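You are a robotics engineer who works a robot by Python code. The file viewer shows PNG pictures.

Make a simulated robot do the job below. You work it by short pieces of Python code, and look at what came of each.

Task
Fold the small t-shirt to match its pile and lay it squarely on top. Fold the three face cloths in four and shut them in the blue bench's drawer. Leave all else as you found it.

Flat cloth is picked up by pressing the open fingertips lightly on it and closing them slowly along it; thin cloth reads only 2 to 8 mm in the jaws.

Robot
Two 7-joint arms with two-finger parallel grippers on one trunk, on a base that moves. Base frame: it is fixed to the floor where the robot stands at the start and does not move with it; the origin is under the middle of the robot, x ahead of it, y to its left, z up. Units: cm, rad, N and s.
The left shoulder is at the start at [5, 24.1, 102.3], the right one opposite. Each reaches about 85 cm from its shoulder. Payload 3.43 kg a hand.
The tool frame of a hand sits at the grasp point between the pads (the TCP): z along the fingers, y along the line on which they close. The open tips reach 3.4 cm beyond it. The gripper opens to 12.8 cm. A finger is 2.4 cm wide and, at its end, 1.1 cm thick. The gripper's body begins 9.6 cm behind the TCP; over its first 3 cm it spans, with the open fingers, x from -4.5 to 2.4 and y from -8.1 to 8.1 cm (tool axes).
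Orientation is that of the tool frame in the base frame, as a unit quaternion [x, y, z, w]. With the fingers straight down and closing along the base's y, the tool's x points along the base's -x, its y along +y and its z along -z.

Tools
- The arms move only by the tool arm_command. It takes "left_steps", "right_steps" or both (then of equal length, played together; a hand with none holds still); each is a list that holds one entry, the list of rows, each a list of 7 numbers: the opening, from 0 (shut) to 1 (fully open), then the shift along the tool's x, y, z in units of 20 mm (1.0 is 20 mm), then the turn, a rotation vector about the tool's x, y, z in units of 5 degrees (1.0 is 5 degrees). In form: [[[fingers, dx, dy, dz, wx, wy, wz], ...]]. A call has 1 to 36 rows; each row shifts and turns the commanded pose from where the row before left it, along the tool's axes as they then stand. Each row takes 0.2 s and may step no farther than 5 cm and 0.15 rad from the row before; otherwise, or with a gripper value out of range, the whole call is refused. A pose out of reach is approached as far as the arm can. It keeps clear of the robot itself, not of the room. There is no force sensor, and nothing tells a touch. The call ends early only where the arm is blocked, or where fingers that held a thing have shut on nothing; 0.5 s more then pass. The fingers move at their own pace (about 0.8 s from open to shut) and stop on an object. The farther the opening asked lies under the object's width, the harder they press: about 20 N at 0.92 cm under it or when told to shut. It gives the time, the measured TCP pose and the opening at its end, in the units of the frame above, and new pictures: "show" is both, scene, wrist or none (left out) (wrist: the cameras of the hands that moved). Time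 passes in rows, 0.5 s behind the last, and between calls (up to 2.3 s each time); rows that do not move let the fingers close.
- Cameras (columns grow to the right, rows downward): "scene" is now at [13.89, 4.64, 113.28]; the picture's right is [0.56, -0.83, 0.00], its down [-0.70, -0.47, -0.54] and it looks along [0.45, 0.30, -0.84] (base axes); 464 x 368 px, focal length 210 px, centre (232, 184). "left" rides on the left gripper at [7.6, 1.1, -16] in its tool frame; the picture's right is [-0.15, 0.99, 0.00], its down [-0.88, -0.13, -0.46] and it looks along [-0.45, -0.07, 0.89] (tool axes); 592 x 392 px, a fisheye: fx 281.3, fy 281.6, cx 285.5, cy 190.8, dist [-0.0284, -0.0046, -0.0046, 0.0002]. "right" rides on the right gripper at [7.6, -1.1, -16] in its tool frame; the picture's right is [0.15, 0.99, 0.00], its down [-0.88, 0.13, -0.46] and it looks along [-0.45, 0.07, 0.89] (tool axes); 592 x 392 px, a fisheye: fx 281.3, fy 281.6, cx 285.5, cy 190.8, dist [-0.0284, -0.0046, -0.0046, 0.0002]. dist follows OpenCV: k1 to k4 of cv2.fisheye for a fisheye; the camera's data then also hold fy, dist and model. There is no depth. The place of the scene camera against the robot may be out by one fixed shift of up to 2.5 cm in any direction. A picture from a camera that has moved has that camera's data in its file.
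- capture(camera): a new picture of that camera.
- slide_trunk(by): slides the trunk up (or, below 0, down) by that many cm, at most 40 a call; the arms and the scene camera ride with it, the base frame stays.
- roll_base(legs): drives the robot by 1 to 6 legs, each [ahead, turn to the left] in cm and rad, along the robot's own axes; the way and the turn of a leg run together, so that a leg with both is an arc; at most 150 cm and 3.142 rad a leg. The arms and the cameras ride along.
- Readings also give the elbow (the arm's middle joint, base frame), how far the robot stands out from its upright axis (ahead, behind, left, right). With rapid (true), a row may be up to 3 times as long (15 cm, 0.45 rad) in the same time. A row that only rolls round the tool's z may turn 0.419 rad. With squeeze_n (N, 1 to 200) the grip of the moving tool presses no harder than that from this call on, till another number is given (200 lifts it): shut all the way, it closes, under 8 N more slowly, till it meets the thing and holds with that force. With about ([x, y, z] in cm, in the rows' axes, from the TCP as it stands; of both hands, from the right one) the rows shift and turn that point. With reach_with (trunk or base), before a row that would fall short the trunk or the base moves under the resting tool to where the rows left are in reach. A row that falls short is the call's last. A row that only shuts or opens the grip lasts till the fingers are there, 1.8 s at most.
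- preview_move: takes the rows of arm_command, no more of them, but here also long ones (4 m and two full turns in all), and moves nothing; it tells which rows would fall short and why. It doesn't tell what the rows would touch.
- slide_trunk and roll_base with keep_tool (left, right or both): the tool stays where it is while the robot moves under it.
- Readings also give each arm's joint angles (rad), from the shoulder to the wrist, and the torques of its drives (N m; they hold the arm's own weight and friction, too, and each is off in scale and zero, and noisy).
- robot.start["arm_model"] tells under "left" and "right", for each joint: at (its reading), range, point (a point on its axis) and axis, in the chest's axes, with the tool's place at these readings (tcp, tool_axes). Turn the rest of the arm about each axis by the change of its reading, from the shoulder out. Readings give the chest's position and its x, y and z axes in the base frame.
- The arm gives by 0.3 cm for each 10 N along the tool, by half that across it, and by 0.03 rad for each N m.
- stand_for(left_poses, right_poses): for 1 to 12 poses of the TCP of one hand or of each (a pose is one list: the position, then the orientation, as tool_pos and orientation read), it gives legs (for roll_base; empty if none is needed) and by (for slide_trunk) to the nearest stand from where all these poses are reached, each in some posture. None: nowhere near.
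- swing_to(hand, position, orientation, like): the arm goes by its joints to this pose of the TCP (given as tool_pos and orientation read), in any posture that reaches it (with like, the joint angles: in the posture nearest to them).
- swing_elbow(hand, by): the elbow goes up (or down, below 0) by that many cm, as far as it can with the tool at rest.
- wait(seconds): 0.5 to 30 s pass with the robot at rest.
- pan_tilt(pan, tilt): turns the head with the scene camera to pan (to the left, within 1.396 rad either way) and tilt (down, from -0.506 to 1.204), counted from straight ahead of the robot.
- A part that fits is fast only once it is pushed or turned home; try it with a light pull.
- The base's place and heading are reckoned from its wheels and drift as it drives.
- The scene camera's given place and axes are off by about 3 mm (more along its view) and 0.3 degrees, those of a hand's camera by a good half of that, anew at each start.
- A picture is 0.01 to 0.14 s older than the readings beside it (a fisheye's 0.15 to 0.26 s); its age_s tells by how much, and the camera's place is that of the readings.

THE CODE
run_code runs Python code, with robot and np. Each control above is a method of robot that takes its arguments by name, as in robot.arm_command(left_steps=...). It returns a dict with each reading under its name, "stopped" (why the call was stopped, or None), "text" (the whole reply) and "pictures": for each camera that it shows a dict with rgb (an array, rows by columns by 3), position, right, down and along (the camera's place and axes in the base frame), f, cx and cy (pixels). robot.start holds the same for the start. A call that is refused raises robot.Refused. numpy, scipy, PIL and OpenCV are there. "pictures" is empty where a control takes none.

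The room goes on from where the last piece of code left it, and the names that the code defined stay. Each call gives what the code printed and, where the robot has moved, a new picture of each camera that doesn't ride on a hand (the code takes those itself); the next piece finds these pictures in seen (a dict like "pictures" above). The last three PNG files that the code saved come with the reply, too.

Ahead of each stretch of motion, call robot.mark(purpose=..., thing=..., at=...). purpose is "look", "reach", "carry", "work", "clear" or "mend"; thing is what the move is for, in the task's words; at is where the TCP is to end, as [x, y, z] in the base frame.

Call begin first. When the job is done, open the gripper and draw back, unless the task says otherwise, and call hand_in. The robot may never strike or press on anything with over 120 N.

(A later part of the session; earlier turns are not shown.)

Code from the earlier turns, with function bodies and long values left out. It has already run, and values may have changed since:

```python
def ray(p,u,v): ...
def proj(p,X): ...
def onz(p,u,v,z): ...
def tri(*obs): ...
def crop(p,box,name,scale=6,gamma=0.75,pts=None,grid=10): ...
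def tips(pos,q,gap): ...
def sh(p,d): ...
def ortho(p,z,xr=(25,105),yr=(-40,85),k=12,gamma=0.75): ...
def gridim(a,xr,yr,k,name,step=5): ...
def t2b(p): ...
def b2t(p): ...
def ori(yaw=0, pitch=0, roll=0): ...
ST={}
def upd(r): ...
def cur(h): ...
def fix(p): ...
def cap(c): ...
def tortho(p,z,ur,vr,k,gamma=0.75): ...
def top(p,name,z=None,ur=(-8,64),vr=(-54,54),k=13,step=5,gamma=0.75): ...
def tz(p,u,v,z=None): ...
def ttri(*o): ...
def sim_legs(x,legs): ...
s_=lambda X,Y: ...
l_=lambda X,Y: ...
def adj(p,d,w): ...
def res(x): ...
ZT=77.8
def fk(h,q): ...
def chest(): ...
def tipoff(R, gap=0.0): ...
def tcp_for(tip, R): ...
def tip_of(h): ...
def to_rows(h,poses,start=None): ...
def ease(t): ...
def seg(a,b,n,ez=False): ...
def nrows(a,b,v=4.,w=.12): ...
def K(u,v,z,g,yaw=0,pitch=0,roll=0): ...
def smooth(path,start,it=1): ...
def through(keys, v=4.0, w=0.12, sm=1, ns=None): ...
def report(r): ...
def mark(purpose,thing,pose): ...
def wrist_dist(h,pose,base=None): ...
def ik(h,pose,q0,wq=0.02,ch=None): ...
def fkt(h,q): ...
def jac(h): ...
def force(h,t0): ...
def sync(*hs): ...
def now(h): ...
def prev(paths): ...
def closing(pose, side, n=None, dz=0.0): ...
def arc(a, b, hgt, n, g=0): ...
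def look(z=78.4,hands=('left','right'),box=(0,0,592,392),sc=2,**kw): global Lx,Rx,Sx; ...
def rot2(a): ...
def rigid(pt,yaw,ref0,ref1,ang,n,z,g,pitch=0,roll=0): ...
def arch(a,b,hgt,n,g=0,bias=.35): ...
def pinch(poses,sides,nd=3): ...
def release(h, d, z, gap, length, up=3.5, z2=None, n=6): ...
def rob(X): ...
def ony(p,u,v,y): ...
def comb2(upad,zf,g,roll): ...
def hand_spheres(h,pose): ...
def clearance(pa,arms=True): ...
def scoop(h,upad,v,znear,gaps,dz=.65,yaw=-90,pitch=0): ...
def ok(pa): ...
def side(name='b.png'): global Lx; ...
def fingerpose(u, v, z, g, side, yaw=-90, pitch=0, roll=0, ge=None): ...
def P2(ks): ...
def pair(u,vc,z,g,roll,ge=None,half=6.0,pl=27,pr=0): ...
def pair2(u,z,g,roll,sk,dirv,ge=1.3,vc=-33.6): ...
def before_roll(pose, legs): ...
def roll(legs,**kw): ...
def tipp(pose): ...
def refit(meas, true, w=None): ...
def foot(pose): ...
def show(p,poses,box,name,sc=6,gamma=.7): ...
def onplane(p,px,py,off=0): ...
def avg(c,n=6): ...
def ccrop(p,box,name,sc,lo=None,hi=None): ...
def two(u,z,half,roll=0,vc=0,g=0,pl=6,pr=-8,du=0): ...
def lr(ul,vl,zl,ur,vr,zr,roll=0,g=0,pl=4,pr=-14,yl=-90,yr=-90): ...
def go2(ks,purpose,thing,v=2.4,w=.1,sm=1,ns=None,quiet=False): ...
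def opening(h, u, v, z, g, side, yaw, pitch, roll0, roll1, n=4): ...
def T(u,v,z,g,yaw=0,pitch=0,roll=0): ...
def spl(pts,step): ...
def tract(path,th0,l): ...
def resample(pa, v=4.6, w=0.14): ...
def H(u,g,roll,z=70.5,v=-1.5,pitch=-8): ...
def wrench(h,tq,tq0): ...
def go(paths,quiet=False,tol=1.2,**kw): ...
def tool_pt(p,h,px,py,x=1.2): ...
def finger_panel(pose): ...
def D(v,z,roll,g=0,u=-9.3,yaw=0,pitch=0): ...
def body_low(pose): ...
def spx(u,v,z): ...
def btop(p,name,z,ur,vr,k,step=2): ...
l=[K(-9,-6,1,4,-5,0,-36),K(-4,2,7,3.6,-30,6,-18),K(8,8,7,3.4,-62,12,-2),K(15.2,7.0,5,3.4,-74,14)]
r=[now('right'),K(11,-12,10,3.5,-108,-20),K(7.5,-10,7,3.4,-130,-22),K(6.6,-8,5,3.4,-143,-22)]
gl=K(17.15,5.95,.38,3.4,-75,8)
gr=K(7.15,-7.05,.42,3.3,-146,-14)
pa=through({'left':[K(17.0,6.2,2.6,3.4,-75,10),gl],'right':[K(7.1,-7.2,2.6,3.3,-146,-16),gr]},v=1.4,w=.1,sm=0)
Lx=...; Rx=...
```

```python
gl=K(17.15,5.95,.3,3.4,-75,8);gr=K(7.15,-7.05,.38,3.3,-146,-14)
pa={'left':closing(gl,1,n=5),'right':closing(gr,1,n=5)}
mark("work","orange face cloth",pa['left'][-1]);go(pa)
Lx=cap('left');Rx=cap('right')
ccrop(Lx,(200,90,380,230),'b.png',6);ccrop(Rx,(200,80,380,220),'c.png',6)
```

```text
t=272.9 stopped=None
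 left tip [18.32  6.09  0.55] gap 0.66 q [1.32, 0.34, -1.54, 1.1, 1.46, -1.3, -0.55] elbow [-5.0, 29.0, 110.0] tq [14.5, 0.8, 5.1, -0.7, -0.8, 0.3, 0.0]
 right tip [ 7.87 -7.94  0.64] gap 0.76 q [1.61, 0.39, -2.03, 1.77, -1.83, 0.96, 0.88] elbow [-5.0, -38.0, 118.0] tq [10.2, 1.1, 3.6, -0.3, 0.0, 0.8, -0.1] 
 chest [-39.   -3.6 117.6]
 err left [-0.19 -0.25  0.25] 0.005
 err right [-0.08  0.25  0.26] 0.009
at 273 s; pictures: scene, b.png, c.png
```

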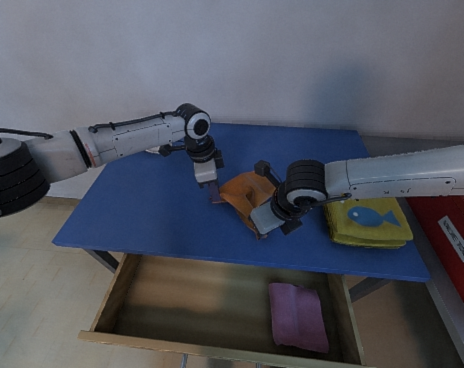

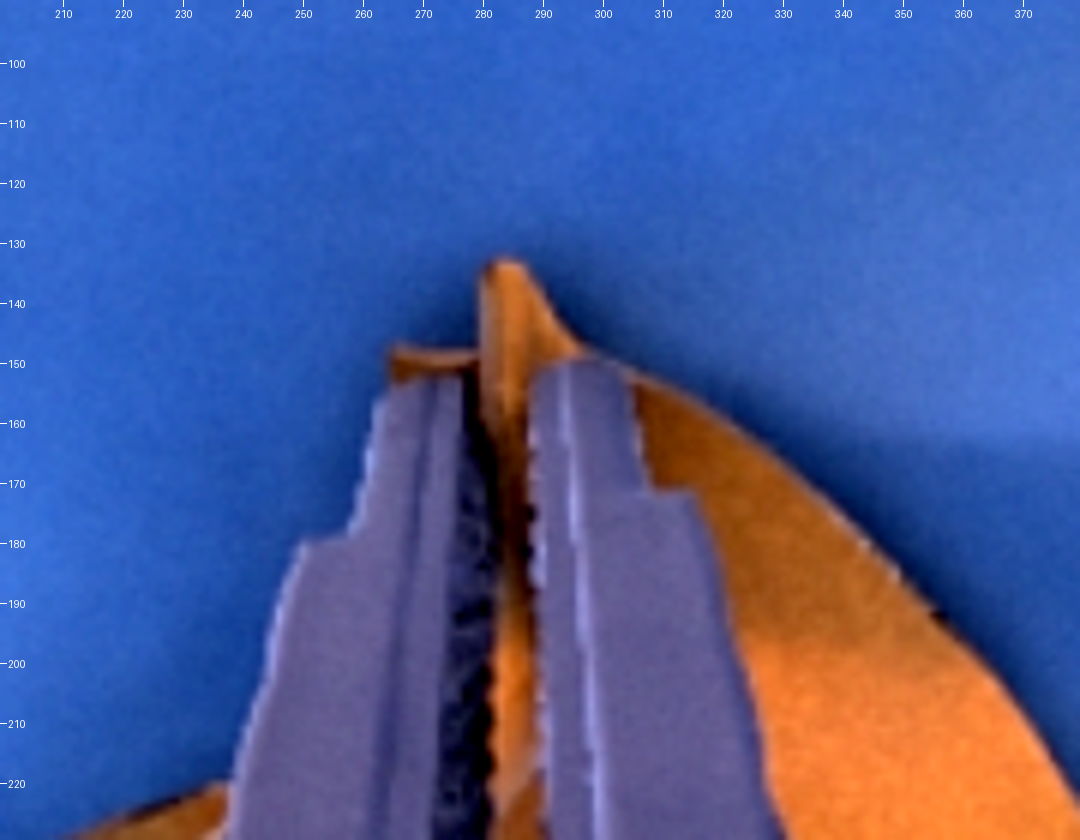

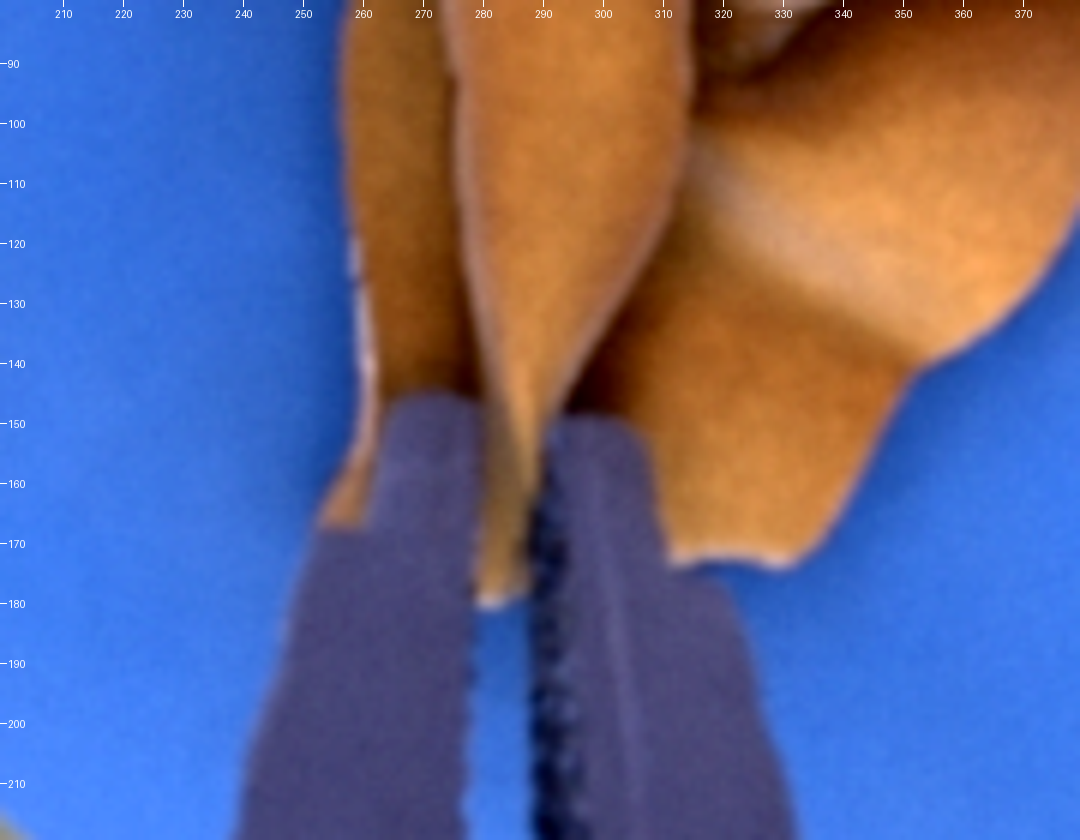

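```python
l=[K(17.2,6.6,5,0,-76,8),K(11,9,16,0,-84,6,-3),K(4,9.8,25,0,-90,4,-8)]
r=[K(7.6,-8.2,5,0,-138,-14),K(6,-9.3,16,0,-110,-12,-3),K(4,-9.8,25,0,-90,-10,-8)]
if go2(list(zip(l,r)),"work","orange face cloth",v=3.2,w=.12):
    Sx=avg('scene',3);Lx=cap('left');Rx=cap('right')
    ccrop(Sx,(130,90,360,290),'a.png',5);crop(Lx,(0,0,592,392),'b.png',2,0.7);crop(Rx,(0,0,592,392),'c.png',2,0.7)
```

```text
11 rows, clearance 6.7
every row is in reach
t=275.5 stopped=None
 left tip [ 3.9   9.57 25.05] gap 0.61 q [1.73, 0.6, -1.4, 1.66, 1.88, -1.81, -0.44] elbow [-8.0, 36.0, 122.0] tq [13.9, 0.6, 5.5, -1.6, -0.3, -1.5, -0.0]
 right tip [ 3.89 -9.53 24.99] gap 0.34 q [1.91, 0.49, -1.65, 1.61, -1.06, 1.53, -0.44] elbow [-7.0, -41.0, 127.0] tq [13.4, 1.8, 6.1, -2.6, -0.3, 1.3, -0.1] 
 chest [-38.9  -3.6 117.5]
 err left [-0.09 -0.21  0.06] 0.009
 err right [-0.13  0.22 -0.  ] 0.012
at 279 s; pictures: scene, a.png, b.png, c.png
```

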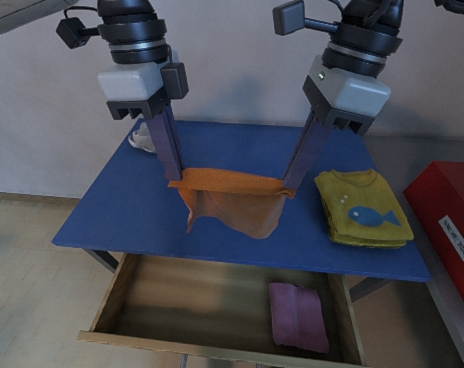

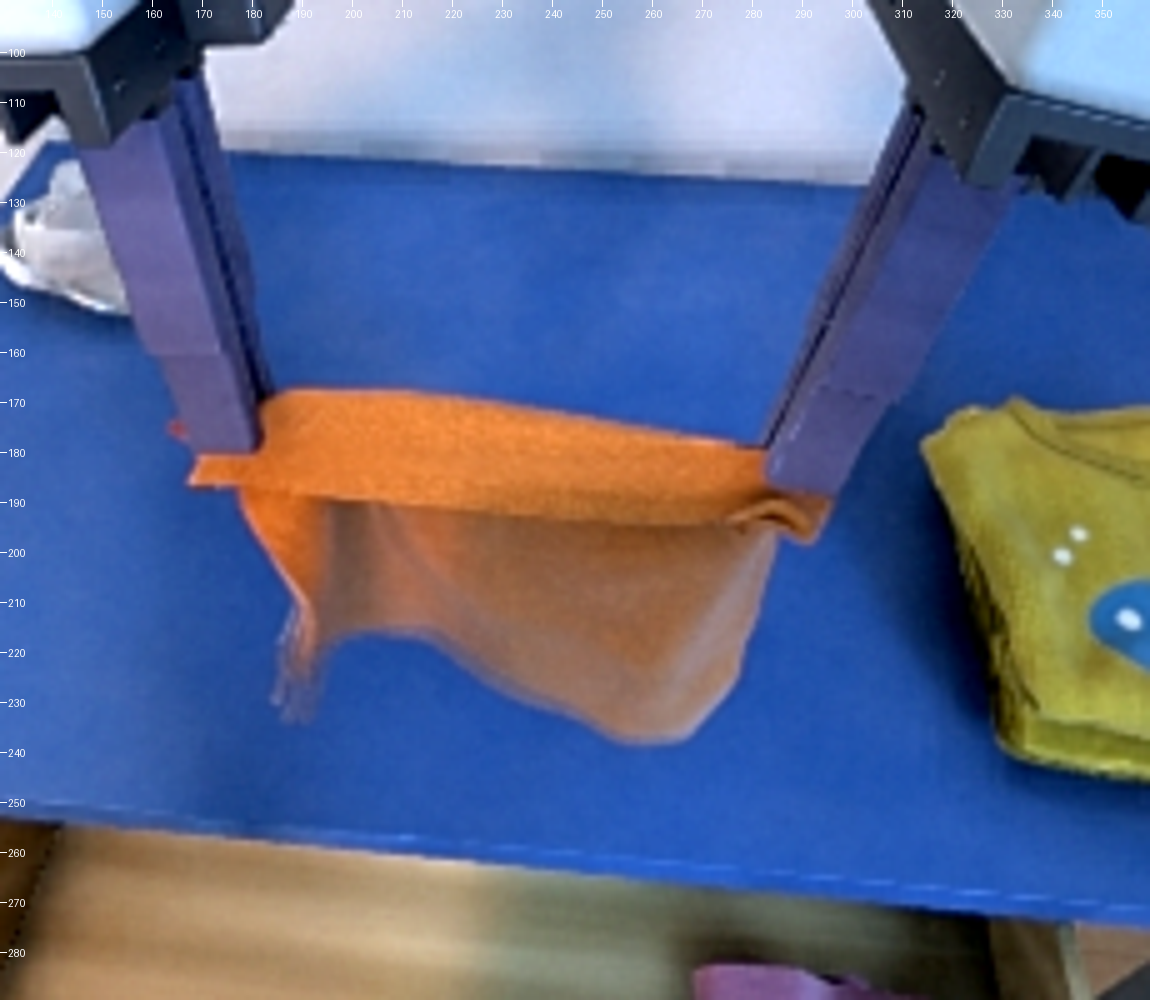

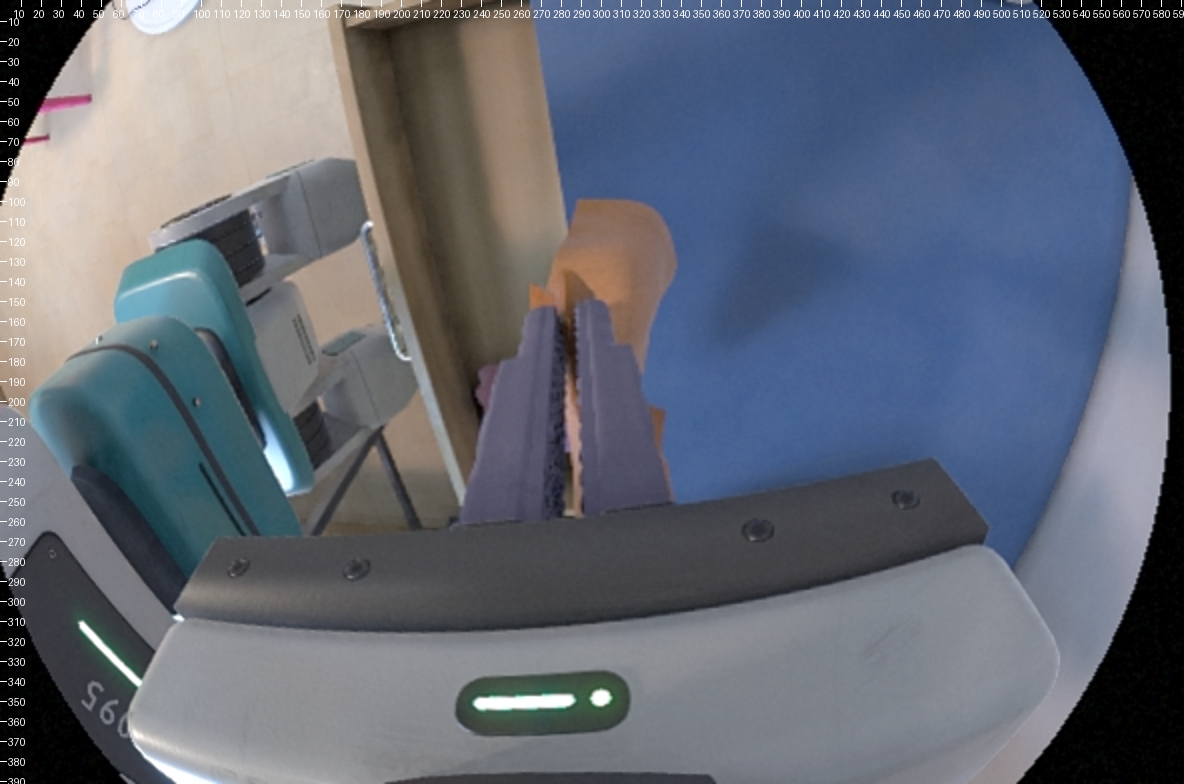

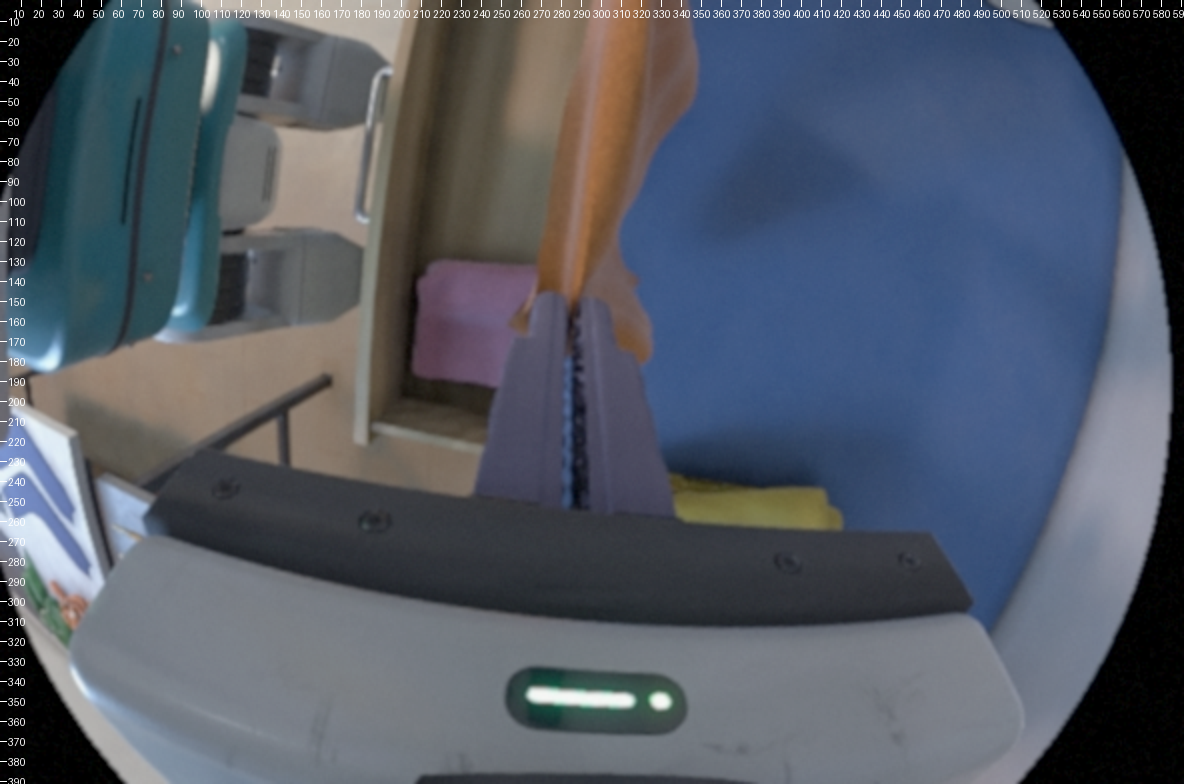

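```python
print(wrench('left',ST['left_joint torques'],[14,0,6.5,0,0,0,0]))
Sx=avg('scene',4);Lx=avg('left',2);Rx=avg('right',3)
ccrop(Sx,(150,150,320,260),'a.png',7);ccrop(Lx,(220,80,380,260),'b.png',5);ccrop(Rx,(220,0,380,210),'c.png',5)
```

```text
[ 1.5  3.4 -1. ]
at 279 s; pictures: a.png, b.png, c.png
```

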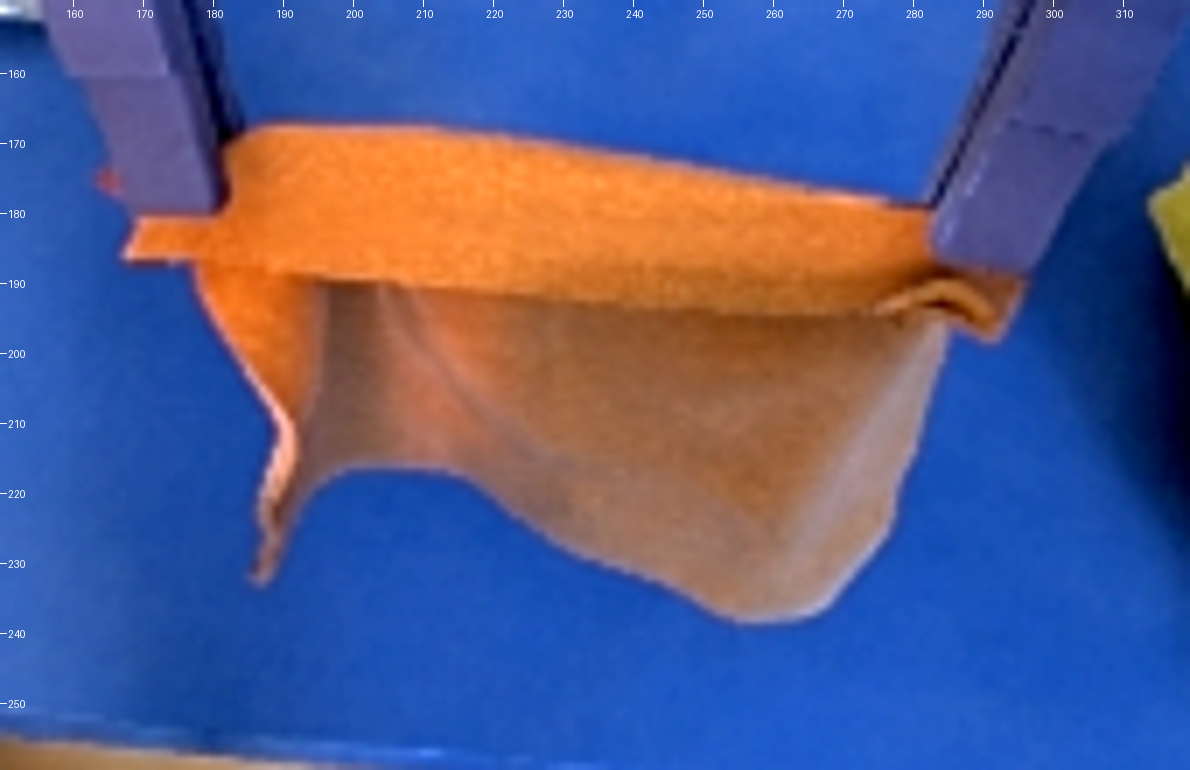

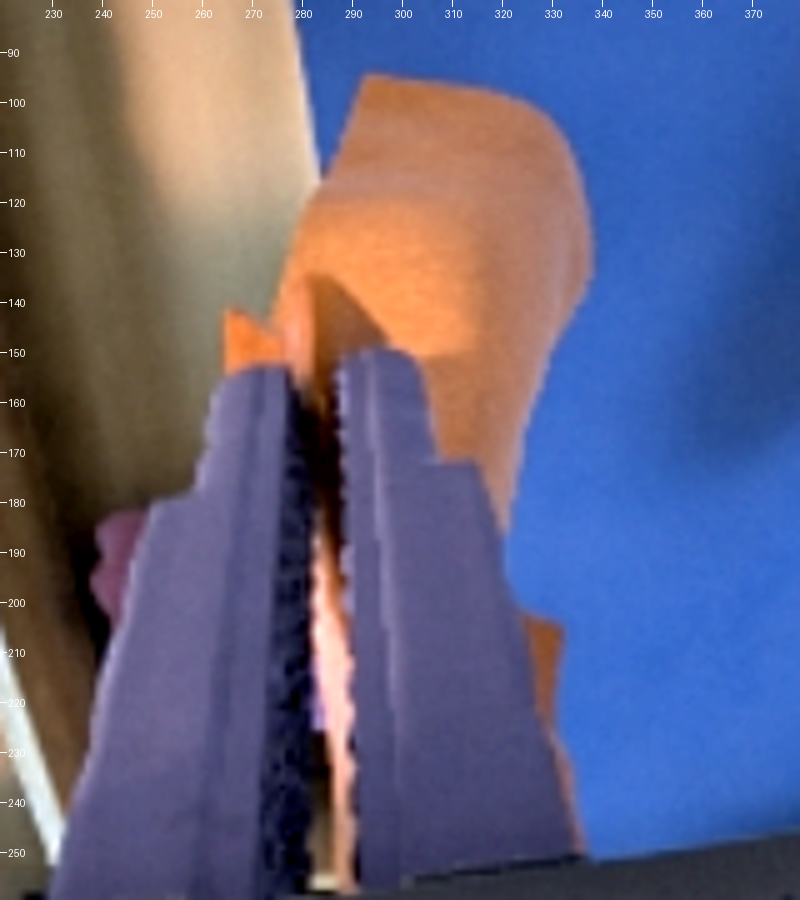

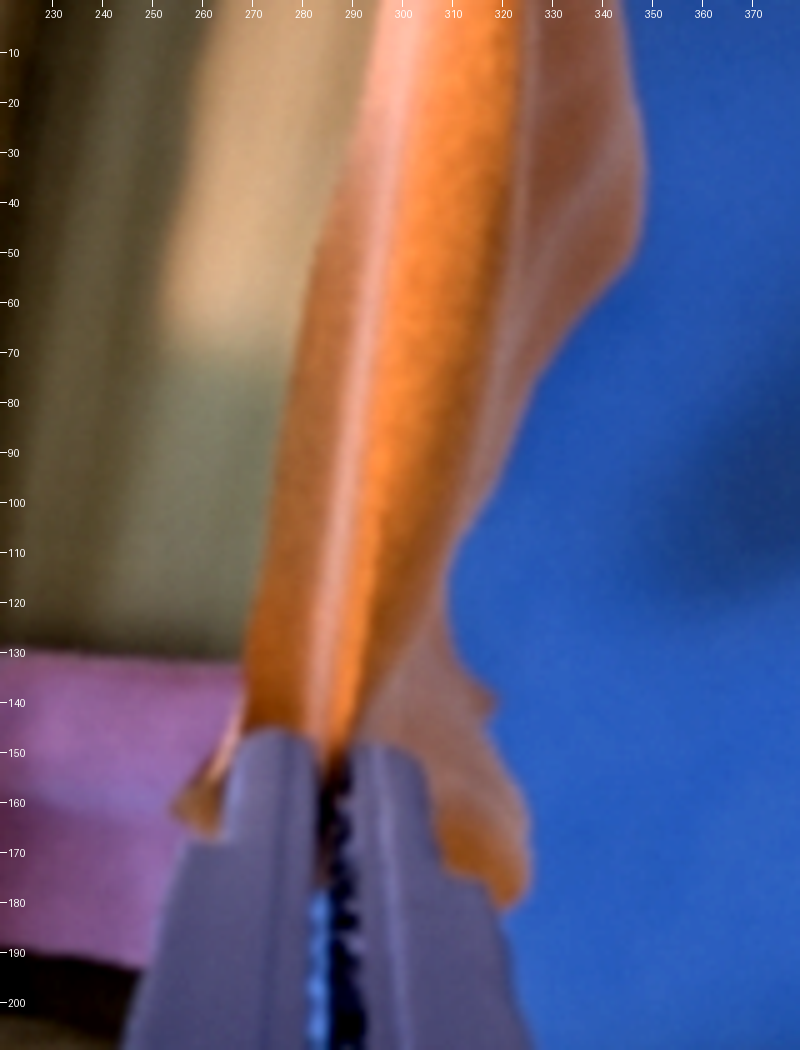

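```python
def T3(*o):
    X,e=ttri(*o);return (X-[0,0,ZT]).round(1).tolist(),max(e)
print('P3',T3((Sx,186.5,233),(Lx,292,94.5)))
print('P4',T3((Lx,332,204.5),(Rx,318,140)))
print('bulge',T3((Sx,205,216),(Lx,337,128)),T3((Sx,212,216),(Rx,348,40)))
print('right edge lobe',T3((Sx,276.5,224),(Rx,322,180)),'low',T3((Sx,258,238),(Rx,300,125)))
print('P2',T3((Sx,167,186.5),(Lx,265,141.5)),'P1',T3((Sx,291.5,198),(Rx,254,162)))
for z in(4,6,8,10):print(z,tz(Rx,318,140,ZT+z),tz(Lx,332,204.5,ZT+z),tz(Sx,258,238,ZT+z),tz(Sx,276.5,224,ZT+z),tz(Rx,322,180,ZT+z))
```

```text
P3 ([2.5, 10.8, 6.7], 0.01)
P4 ([6.4, -9.2, 3.9], 0.04)
bulge ([7.5, 6.6, 8.0], 0.83) ([8.2, 5.9, 6.1], 0.15)
right edge lobe ([7.6, -12.4, 6.6], 2.09) low ([3.5, -6.7, 5.7], 0.73)
P2 ([2.2, 11.2, 23.9], 0.15) P1 ([1.4, -9.8, 24.3], 0.18)
4 [ 6.32 -9.21 81.8 ] [ 6.41 -9.12 81.8 ] [ 4.37 -6.06 81.8 ] [  8.77 -10.7   81.8 ] [  7.97 -15.08  81.8 ]
6 [ 6.29 -9.04 83.8 ] [ 6.47 -7.72 83.8 ] [ 3.33 -5.9  83.8 ] [  7.54 -10.34  83.8 ] [  7.86 -14.62  83.8 ]
8 [ 6.26 -8.87 85.8 ] [ 6.53 -6.31 85.8 ] [ 2.3  -5.74 85.8 ] [ 6.32 -9.98 85.8 ] [  7.75 -14.17  85.8 ]
10 [ 6.23 -8.7  87.8 ] [ 6.58 -4.91 87.8 ] [ 1.26 -5.57 87.8 ] [ 5.1  -9.62 87.8 ] [  7.64 -13.72  87.8 ]
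at 279 s; pictures: none, as the robot has not moved
```

```python
ks=[two(-1,23,9.4,-8,pl=4,pr=-10),two(-4,17,9.35,-10,pl=4,pr=-10),two(2,13.5,9.35,-18,pl=4,pr=-10),two(10,10,9.35,-16,pl=5,pr=-12),two(19,7.2,9.35,-5,pl=6,pr=-14),two(26,5.5,9.35,8,pl=7,pr=-16)]
if go2(ks,"work","orange face cloth",v=2.8):
    Sx=avg('scene',3);Lx=cap('left');Rx=cap('right')
    btop(Sx,'a.png',ZT+0.5,(-2,36),(-22,22),22);crop(Lx,(0,0,592,392),'b.png',2,0.7);crop(Rx,(0,0,592,392),'c.png',2,0.7)
```

```text
19 rows, clearance 7.9
every row is in reach
t=283.8 stopped=None
 left tip [26.    9.24  5.57] gap 0.61 q [1.42, 0.27, -1.53, 0.84, 1.49, -1.29, -1.01] elbow [-4.0, 27.0, 113.0] tq [17.1, 0.6, 4.8, -0.1, -0.4, 0.2, 0.1]
 right tip [25.88 -9.25  5.39] gap 0.34 q [1.49, 0.19, -1.75, 0.78, -1.31, 1.12, -1.06] elbow [-3.0, -31.0, 115.0] tq [17.0, 1.0, 4.4, -1.7, -0.2, -0.2, -0.0] 
 chest [-38.9  -3.6 117.6]
 err left [ 0.01 -0.11  0.07] 0.001
 err right [-0.11  0.08 -0.11] 0.005
at 284 s; pictures: scene, a.png, b.png, c.png
```

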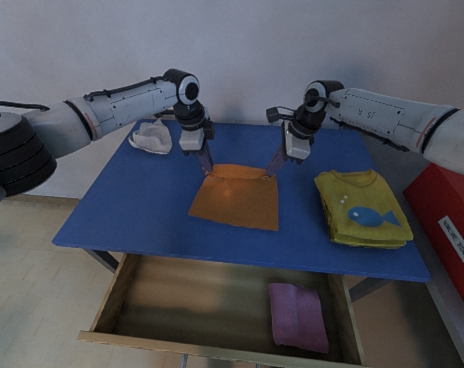

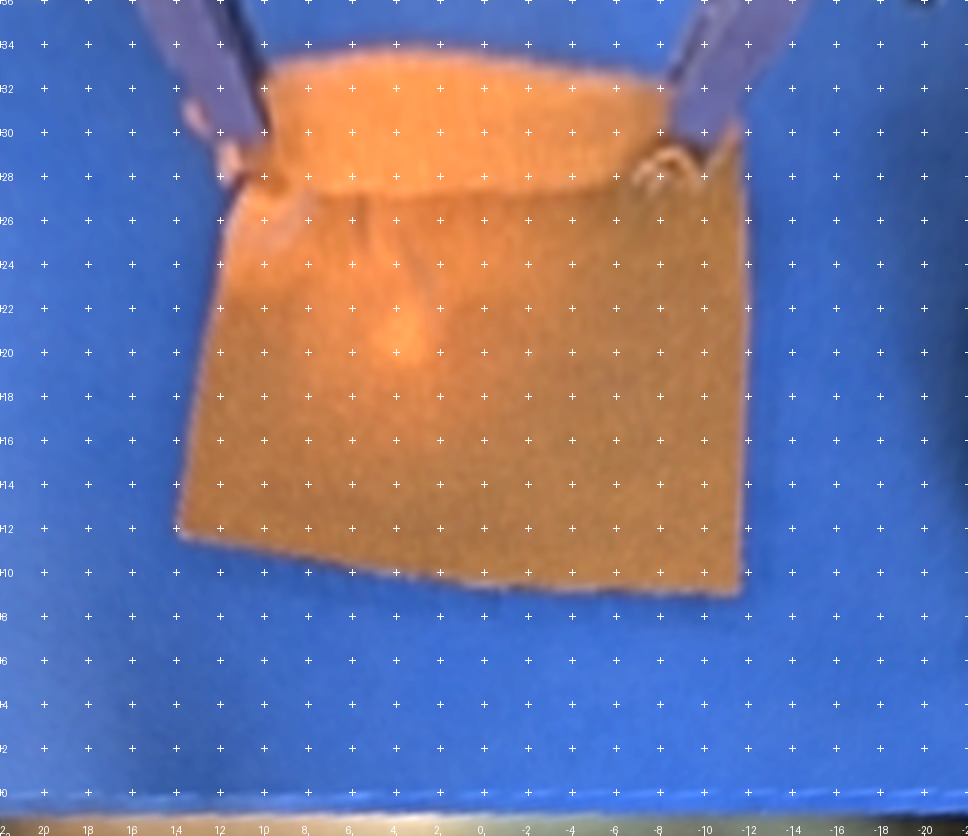

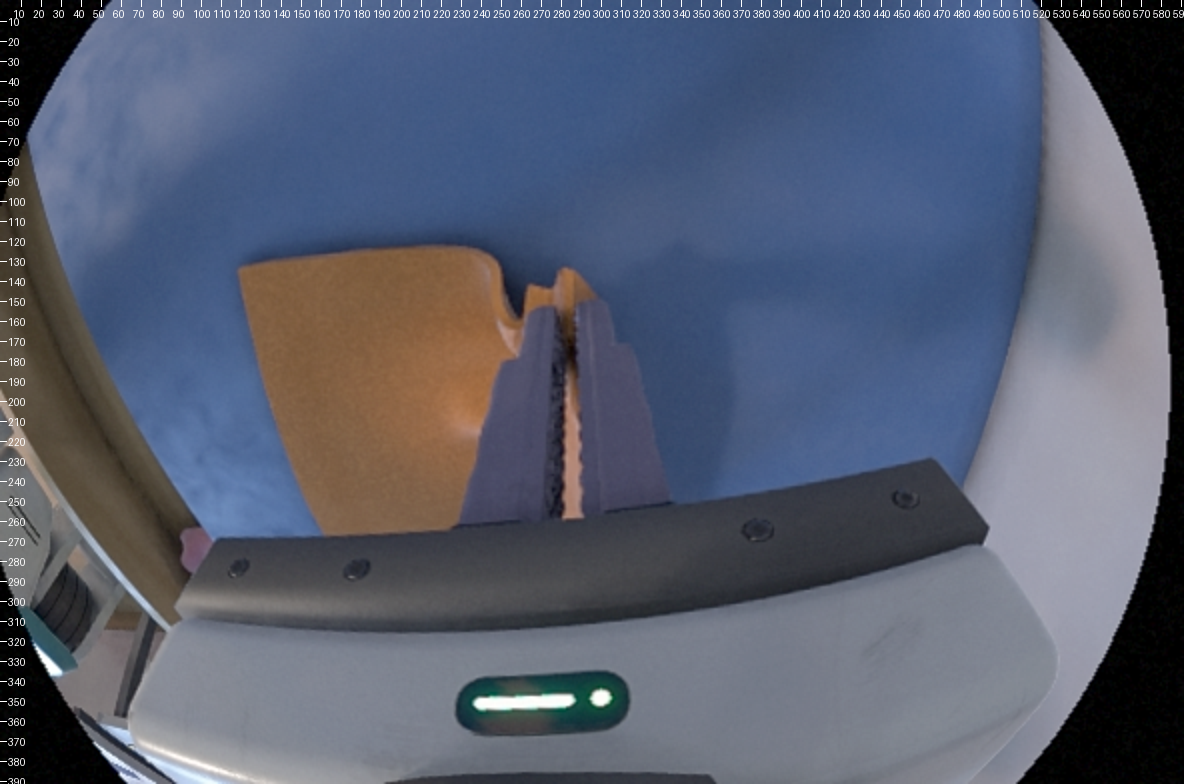

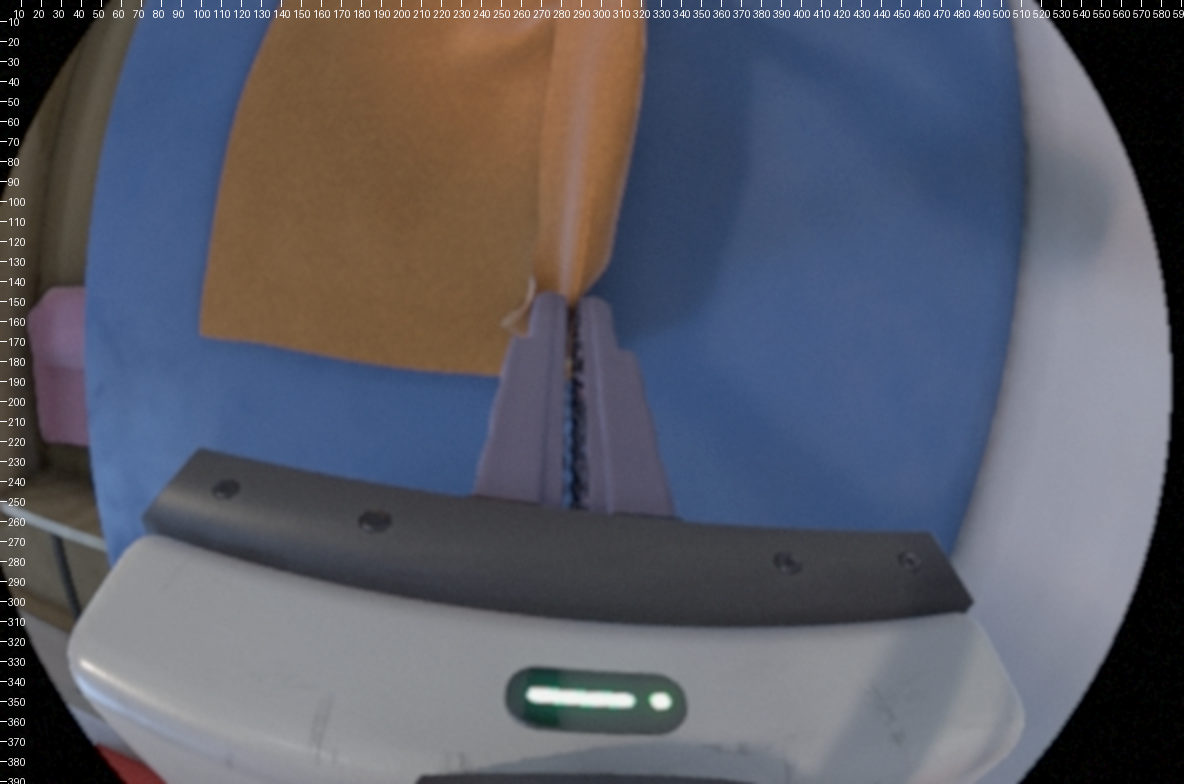

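```python
print(tz(Lx,118,133,ZT+.5),tz(Rx,99.5,167,ZT+.5))
l=[K(24.4,9.3,6.8,0,-87,2,3),K(21.3,9.4,6.6,0,-82,-3,-4),K(18.6,9.5,5.2,0,-77,-6,-10),K(17.2,9.55,3.8,0,-74,-6,-13)]
r=[K(23.3,-9.4,7.3,0,-90,-16,3),K(19.3,-9.5,7.3,0,-92,-16,-6),K(15.8,-9.5,5.4,0,-94,-16,-14),K(14.2,-9.5,3.8,0,-95,-16,-18)]
print([wrist_dist('left',p)[0] for p in l],[wrist_dist('right',p)[0] for p in r])
if go2(list(zip(l,r)),"work","orange face cloth",v=2.2):
    Sx=avg('scene',3);Lx=cap('left');Rx=cap('right')
    btop(Sx,'a.png',ZT+0.5,(2,32),(-20,20),24);ccrop(Lx,(150,60,450,260),'b.png',4);ccrop(Rx,(150,0,450,240),'c.png',4)
```

```text
[11.66 13.58 78.3 ] [  8.63 -11.95  78.3 ]
[58.2, 59.0, 59.7, 59.8] [57.2, 57.0, 57.1, 57.4]
7 rows, clearance 8.1
every row is in reach
t=285.7 stopped=None
 left tip [17.08  9.26  3.91] gap 0.61 q [1.41, 0.07, -1.59, 0.57, 1.6, -1.65, -0.8] elbow [-3.0, 21.0, 113.0] tq [17.1, 1.7, 3.1, -1.5, -0.8, -0.7, 0.1]
 right tip [14.11 -9.35  3.78] gap 0.33 q [1.43, 0.22, -1.72, 0.83, -1.12, 1.42, -0.92] elbow [-4.0, -33.0, 113.0] tq [16.0, 2.1, 4.7, -1.4, -0.2, 0.9, 0.0] 
 chest [-38.9  -3.6 117.6]
 err left [-0.09 -0.3   0.11] 0.002
 err right [-0.09  0.12 -0.03] 0.008
at 286 s; pictures: scene, a.png, b.png, c.png
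```

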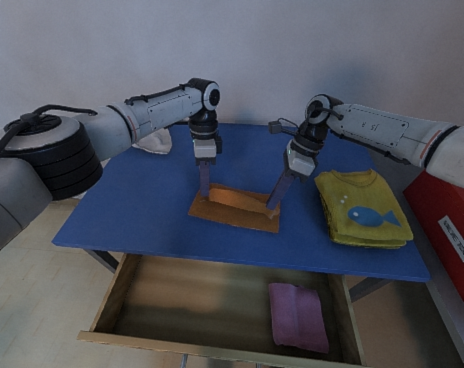

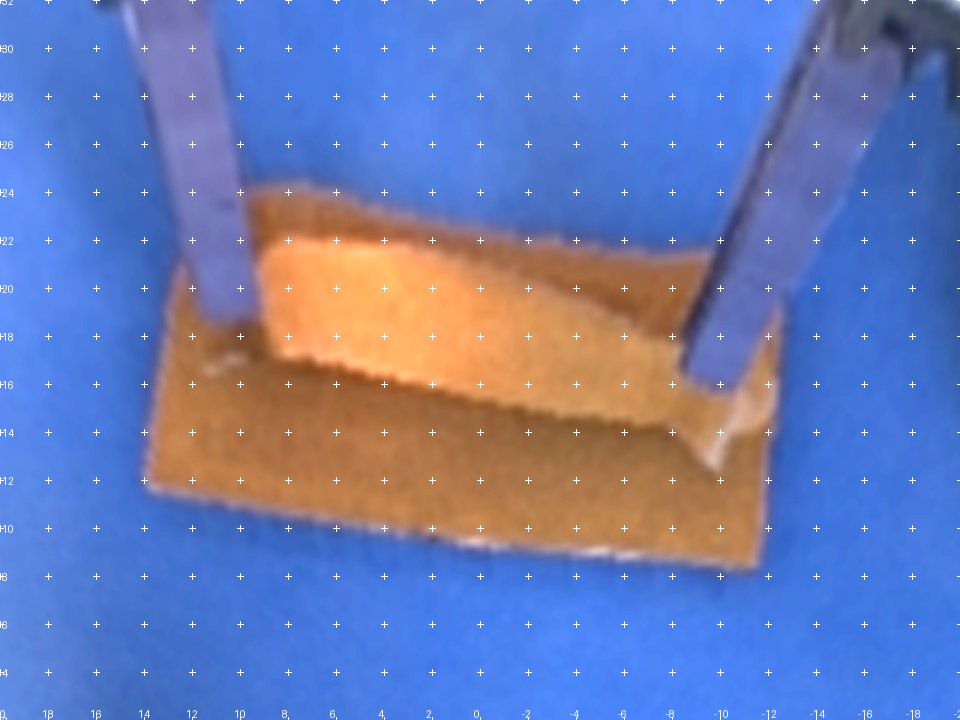

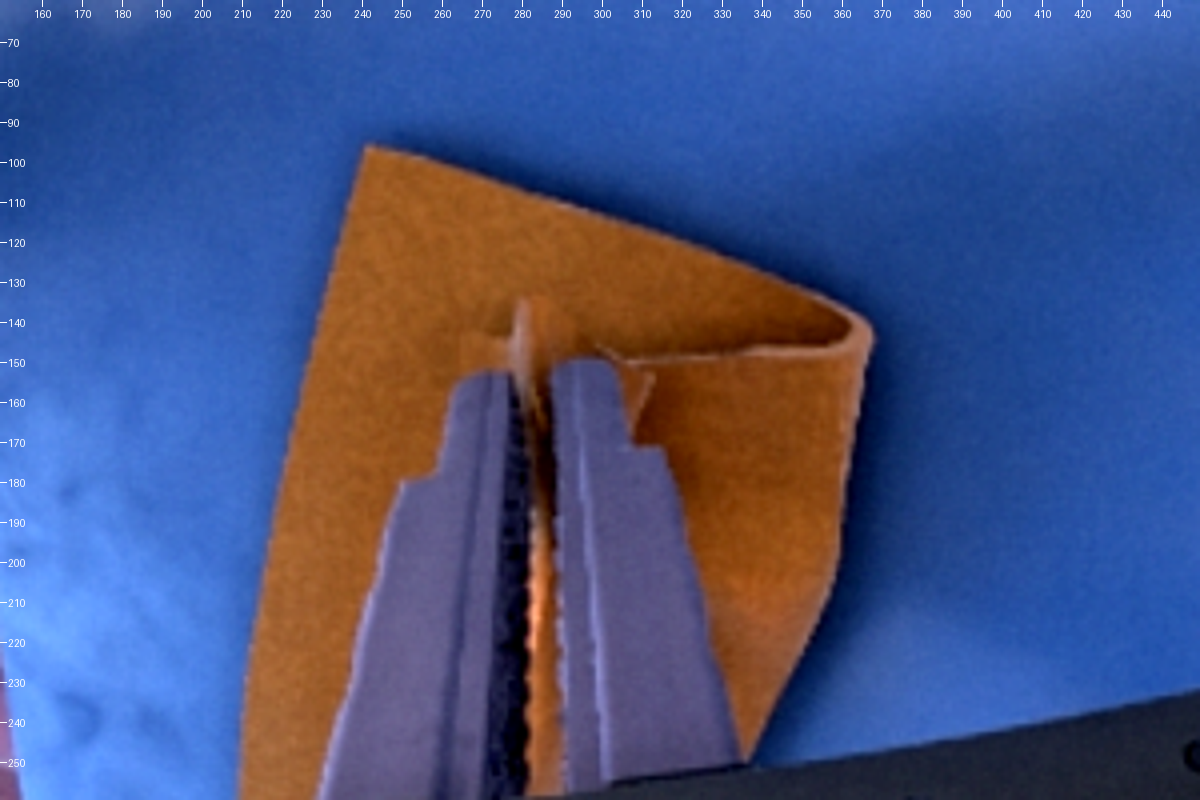

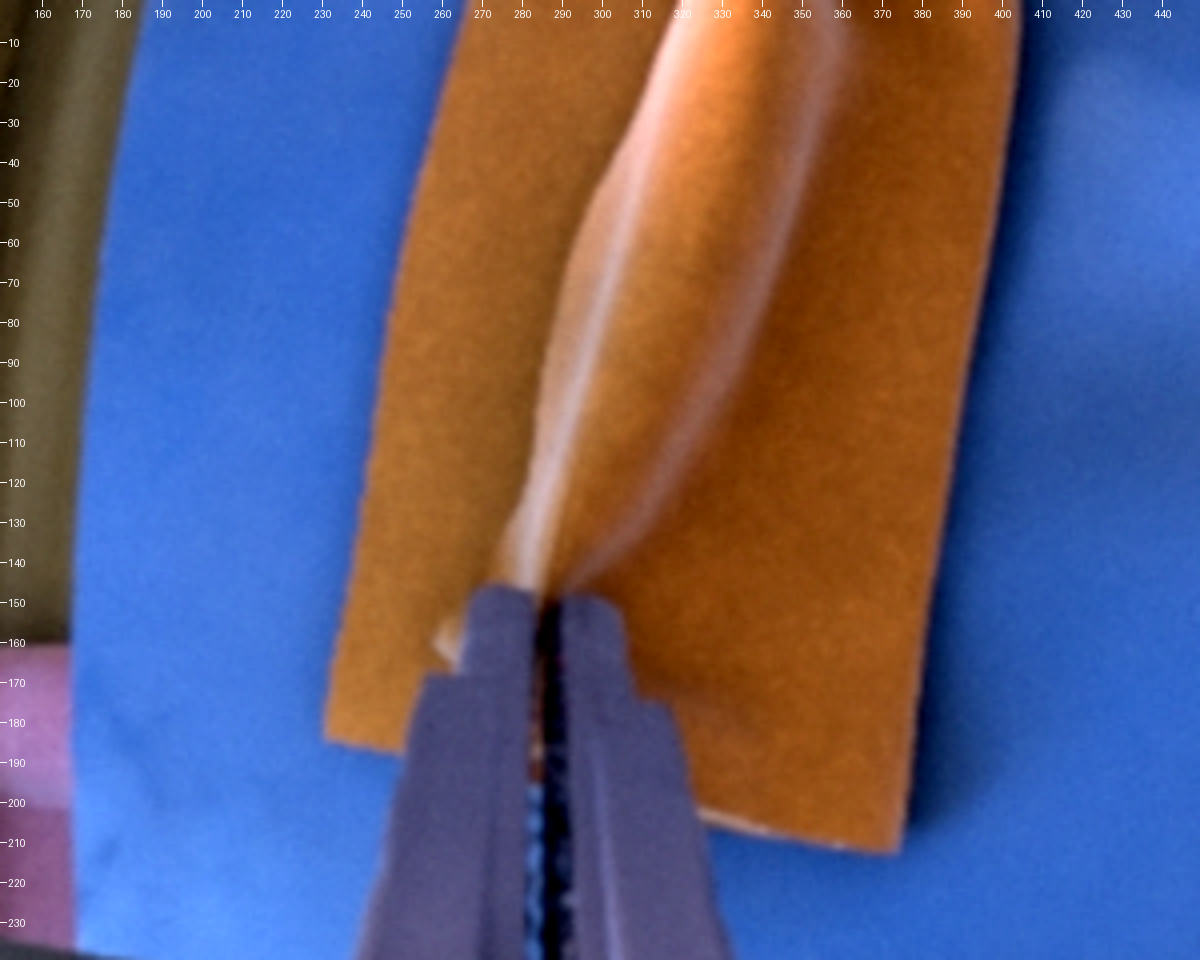

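```python
l=[K(15.7,9.7,3.5,0,-76,0,-17),K(15.8,9.75,2.2,0,-77,2,-17),fingerpose(16.4,9.85,1.0,0,1,-78,3,-10,ge=.6)]
r=[K(12.3,-9.3,3.5,0,-95,-14,-26),K(12.4,-9.3,2.2,0,-95,-13,-26),fingerpose(13.1,-9.3,1.0,0,1,-95,-12,-14,ge=.4)]
print([wrist_dist('left',p)[0] for p in l],[wrist_dist('right',p)[0] for p in r])
if go2(list(zip(l,r)),"work","orange face cloth",v=1.3,w=.12,sm=0):
    Sx=avg('scene',3);Lx=cap('left');Rx=cap('right')
    btop(Sx,'a.png',ZT+0.8,(2,32),(-20,20),24);ccrop(Lx,(150,60,450,260),'b.png',4);ccrop(Rx,(150,0,450,240),'c.png',4)
```

```text
[58.9, 59.0, 56.3] [59.4, 60.0, 55.6]
6 rows, clearance 9.7
every row is in reach
t=287.5 stopped=None
 left tip [15.94  9.48  1.4 ] gap 0.61 q [1.34, 0.3, -1.53, 0.93, 1.58, -1.49, -0.74] elbow [-5.0, 28.0, 111.0] tq [15.0, 2.3, 4.2, -0.7, -1.0, -0.2, 0.0]
 right tip [12.78 -9.05  1.44] gap 0.33 q [1.45, 0.25, -1.81, 0.98, -1.18, 1.3, -0.81] elbow [-4.0, -33.0, 114.0] tq [13.9, 1.8, 3.6, -2.0, -0.5, 0.9, -0.1] 
 chest [-39.   -3.6 117.7]
 err left [-0.12 -0.32  0.17] 0.005
 err right [-0.13  0.2   0.14] 0.011
at 287 s; pictures: scene, a.png, b.png, c.png
```

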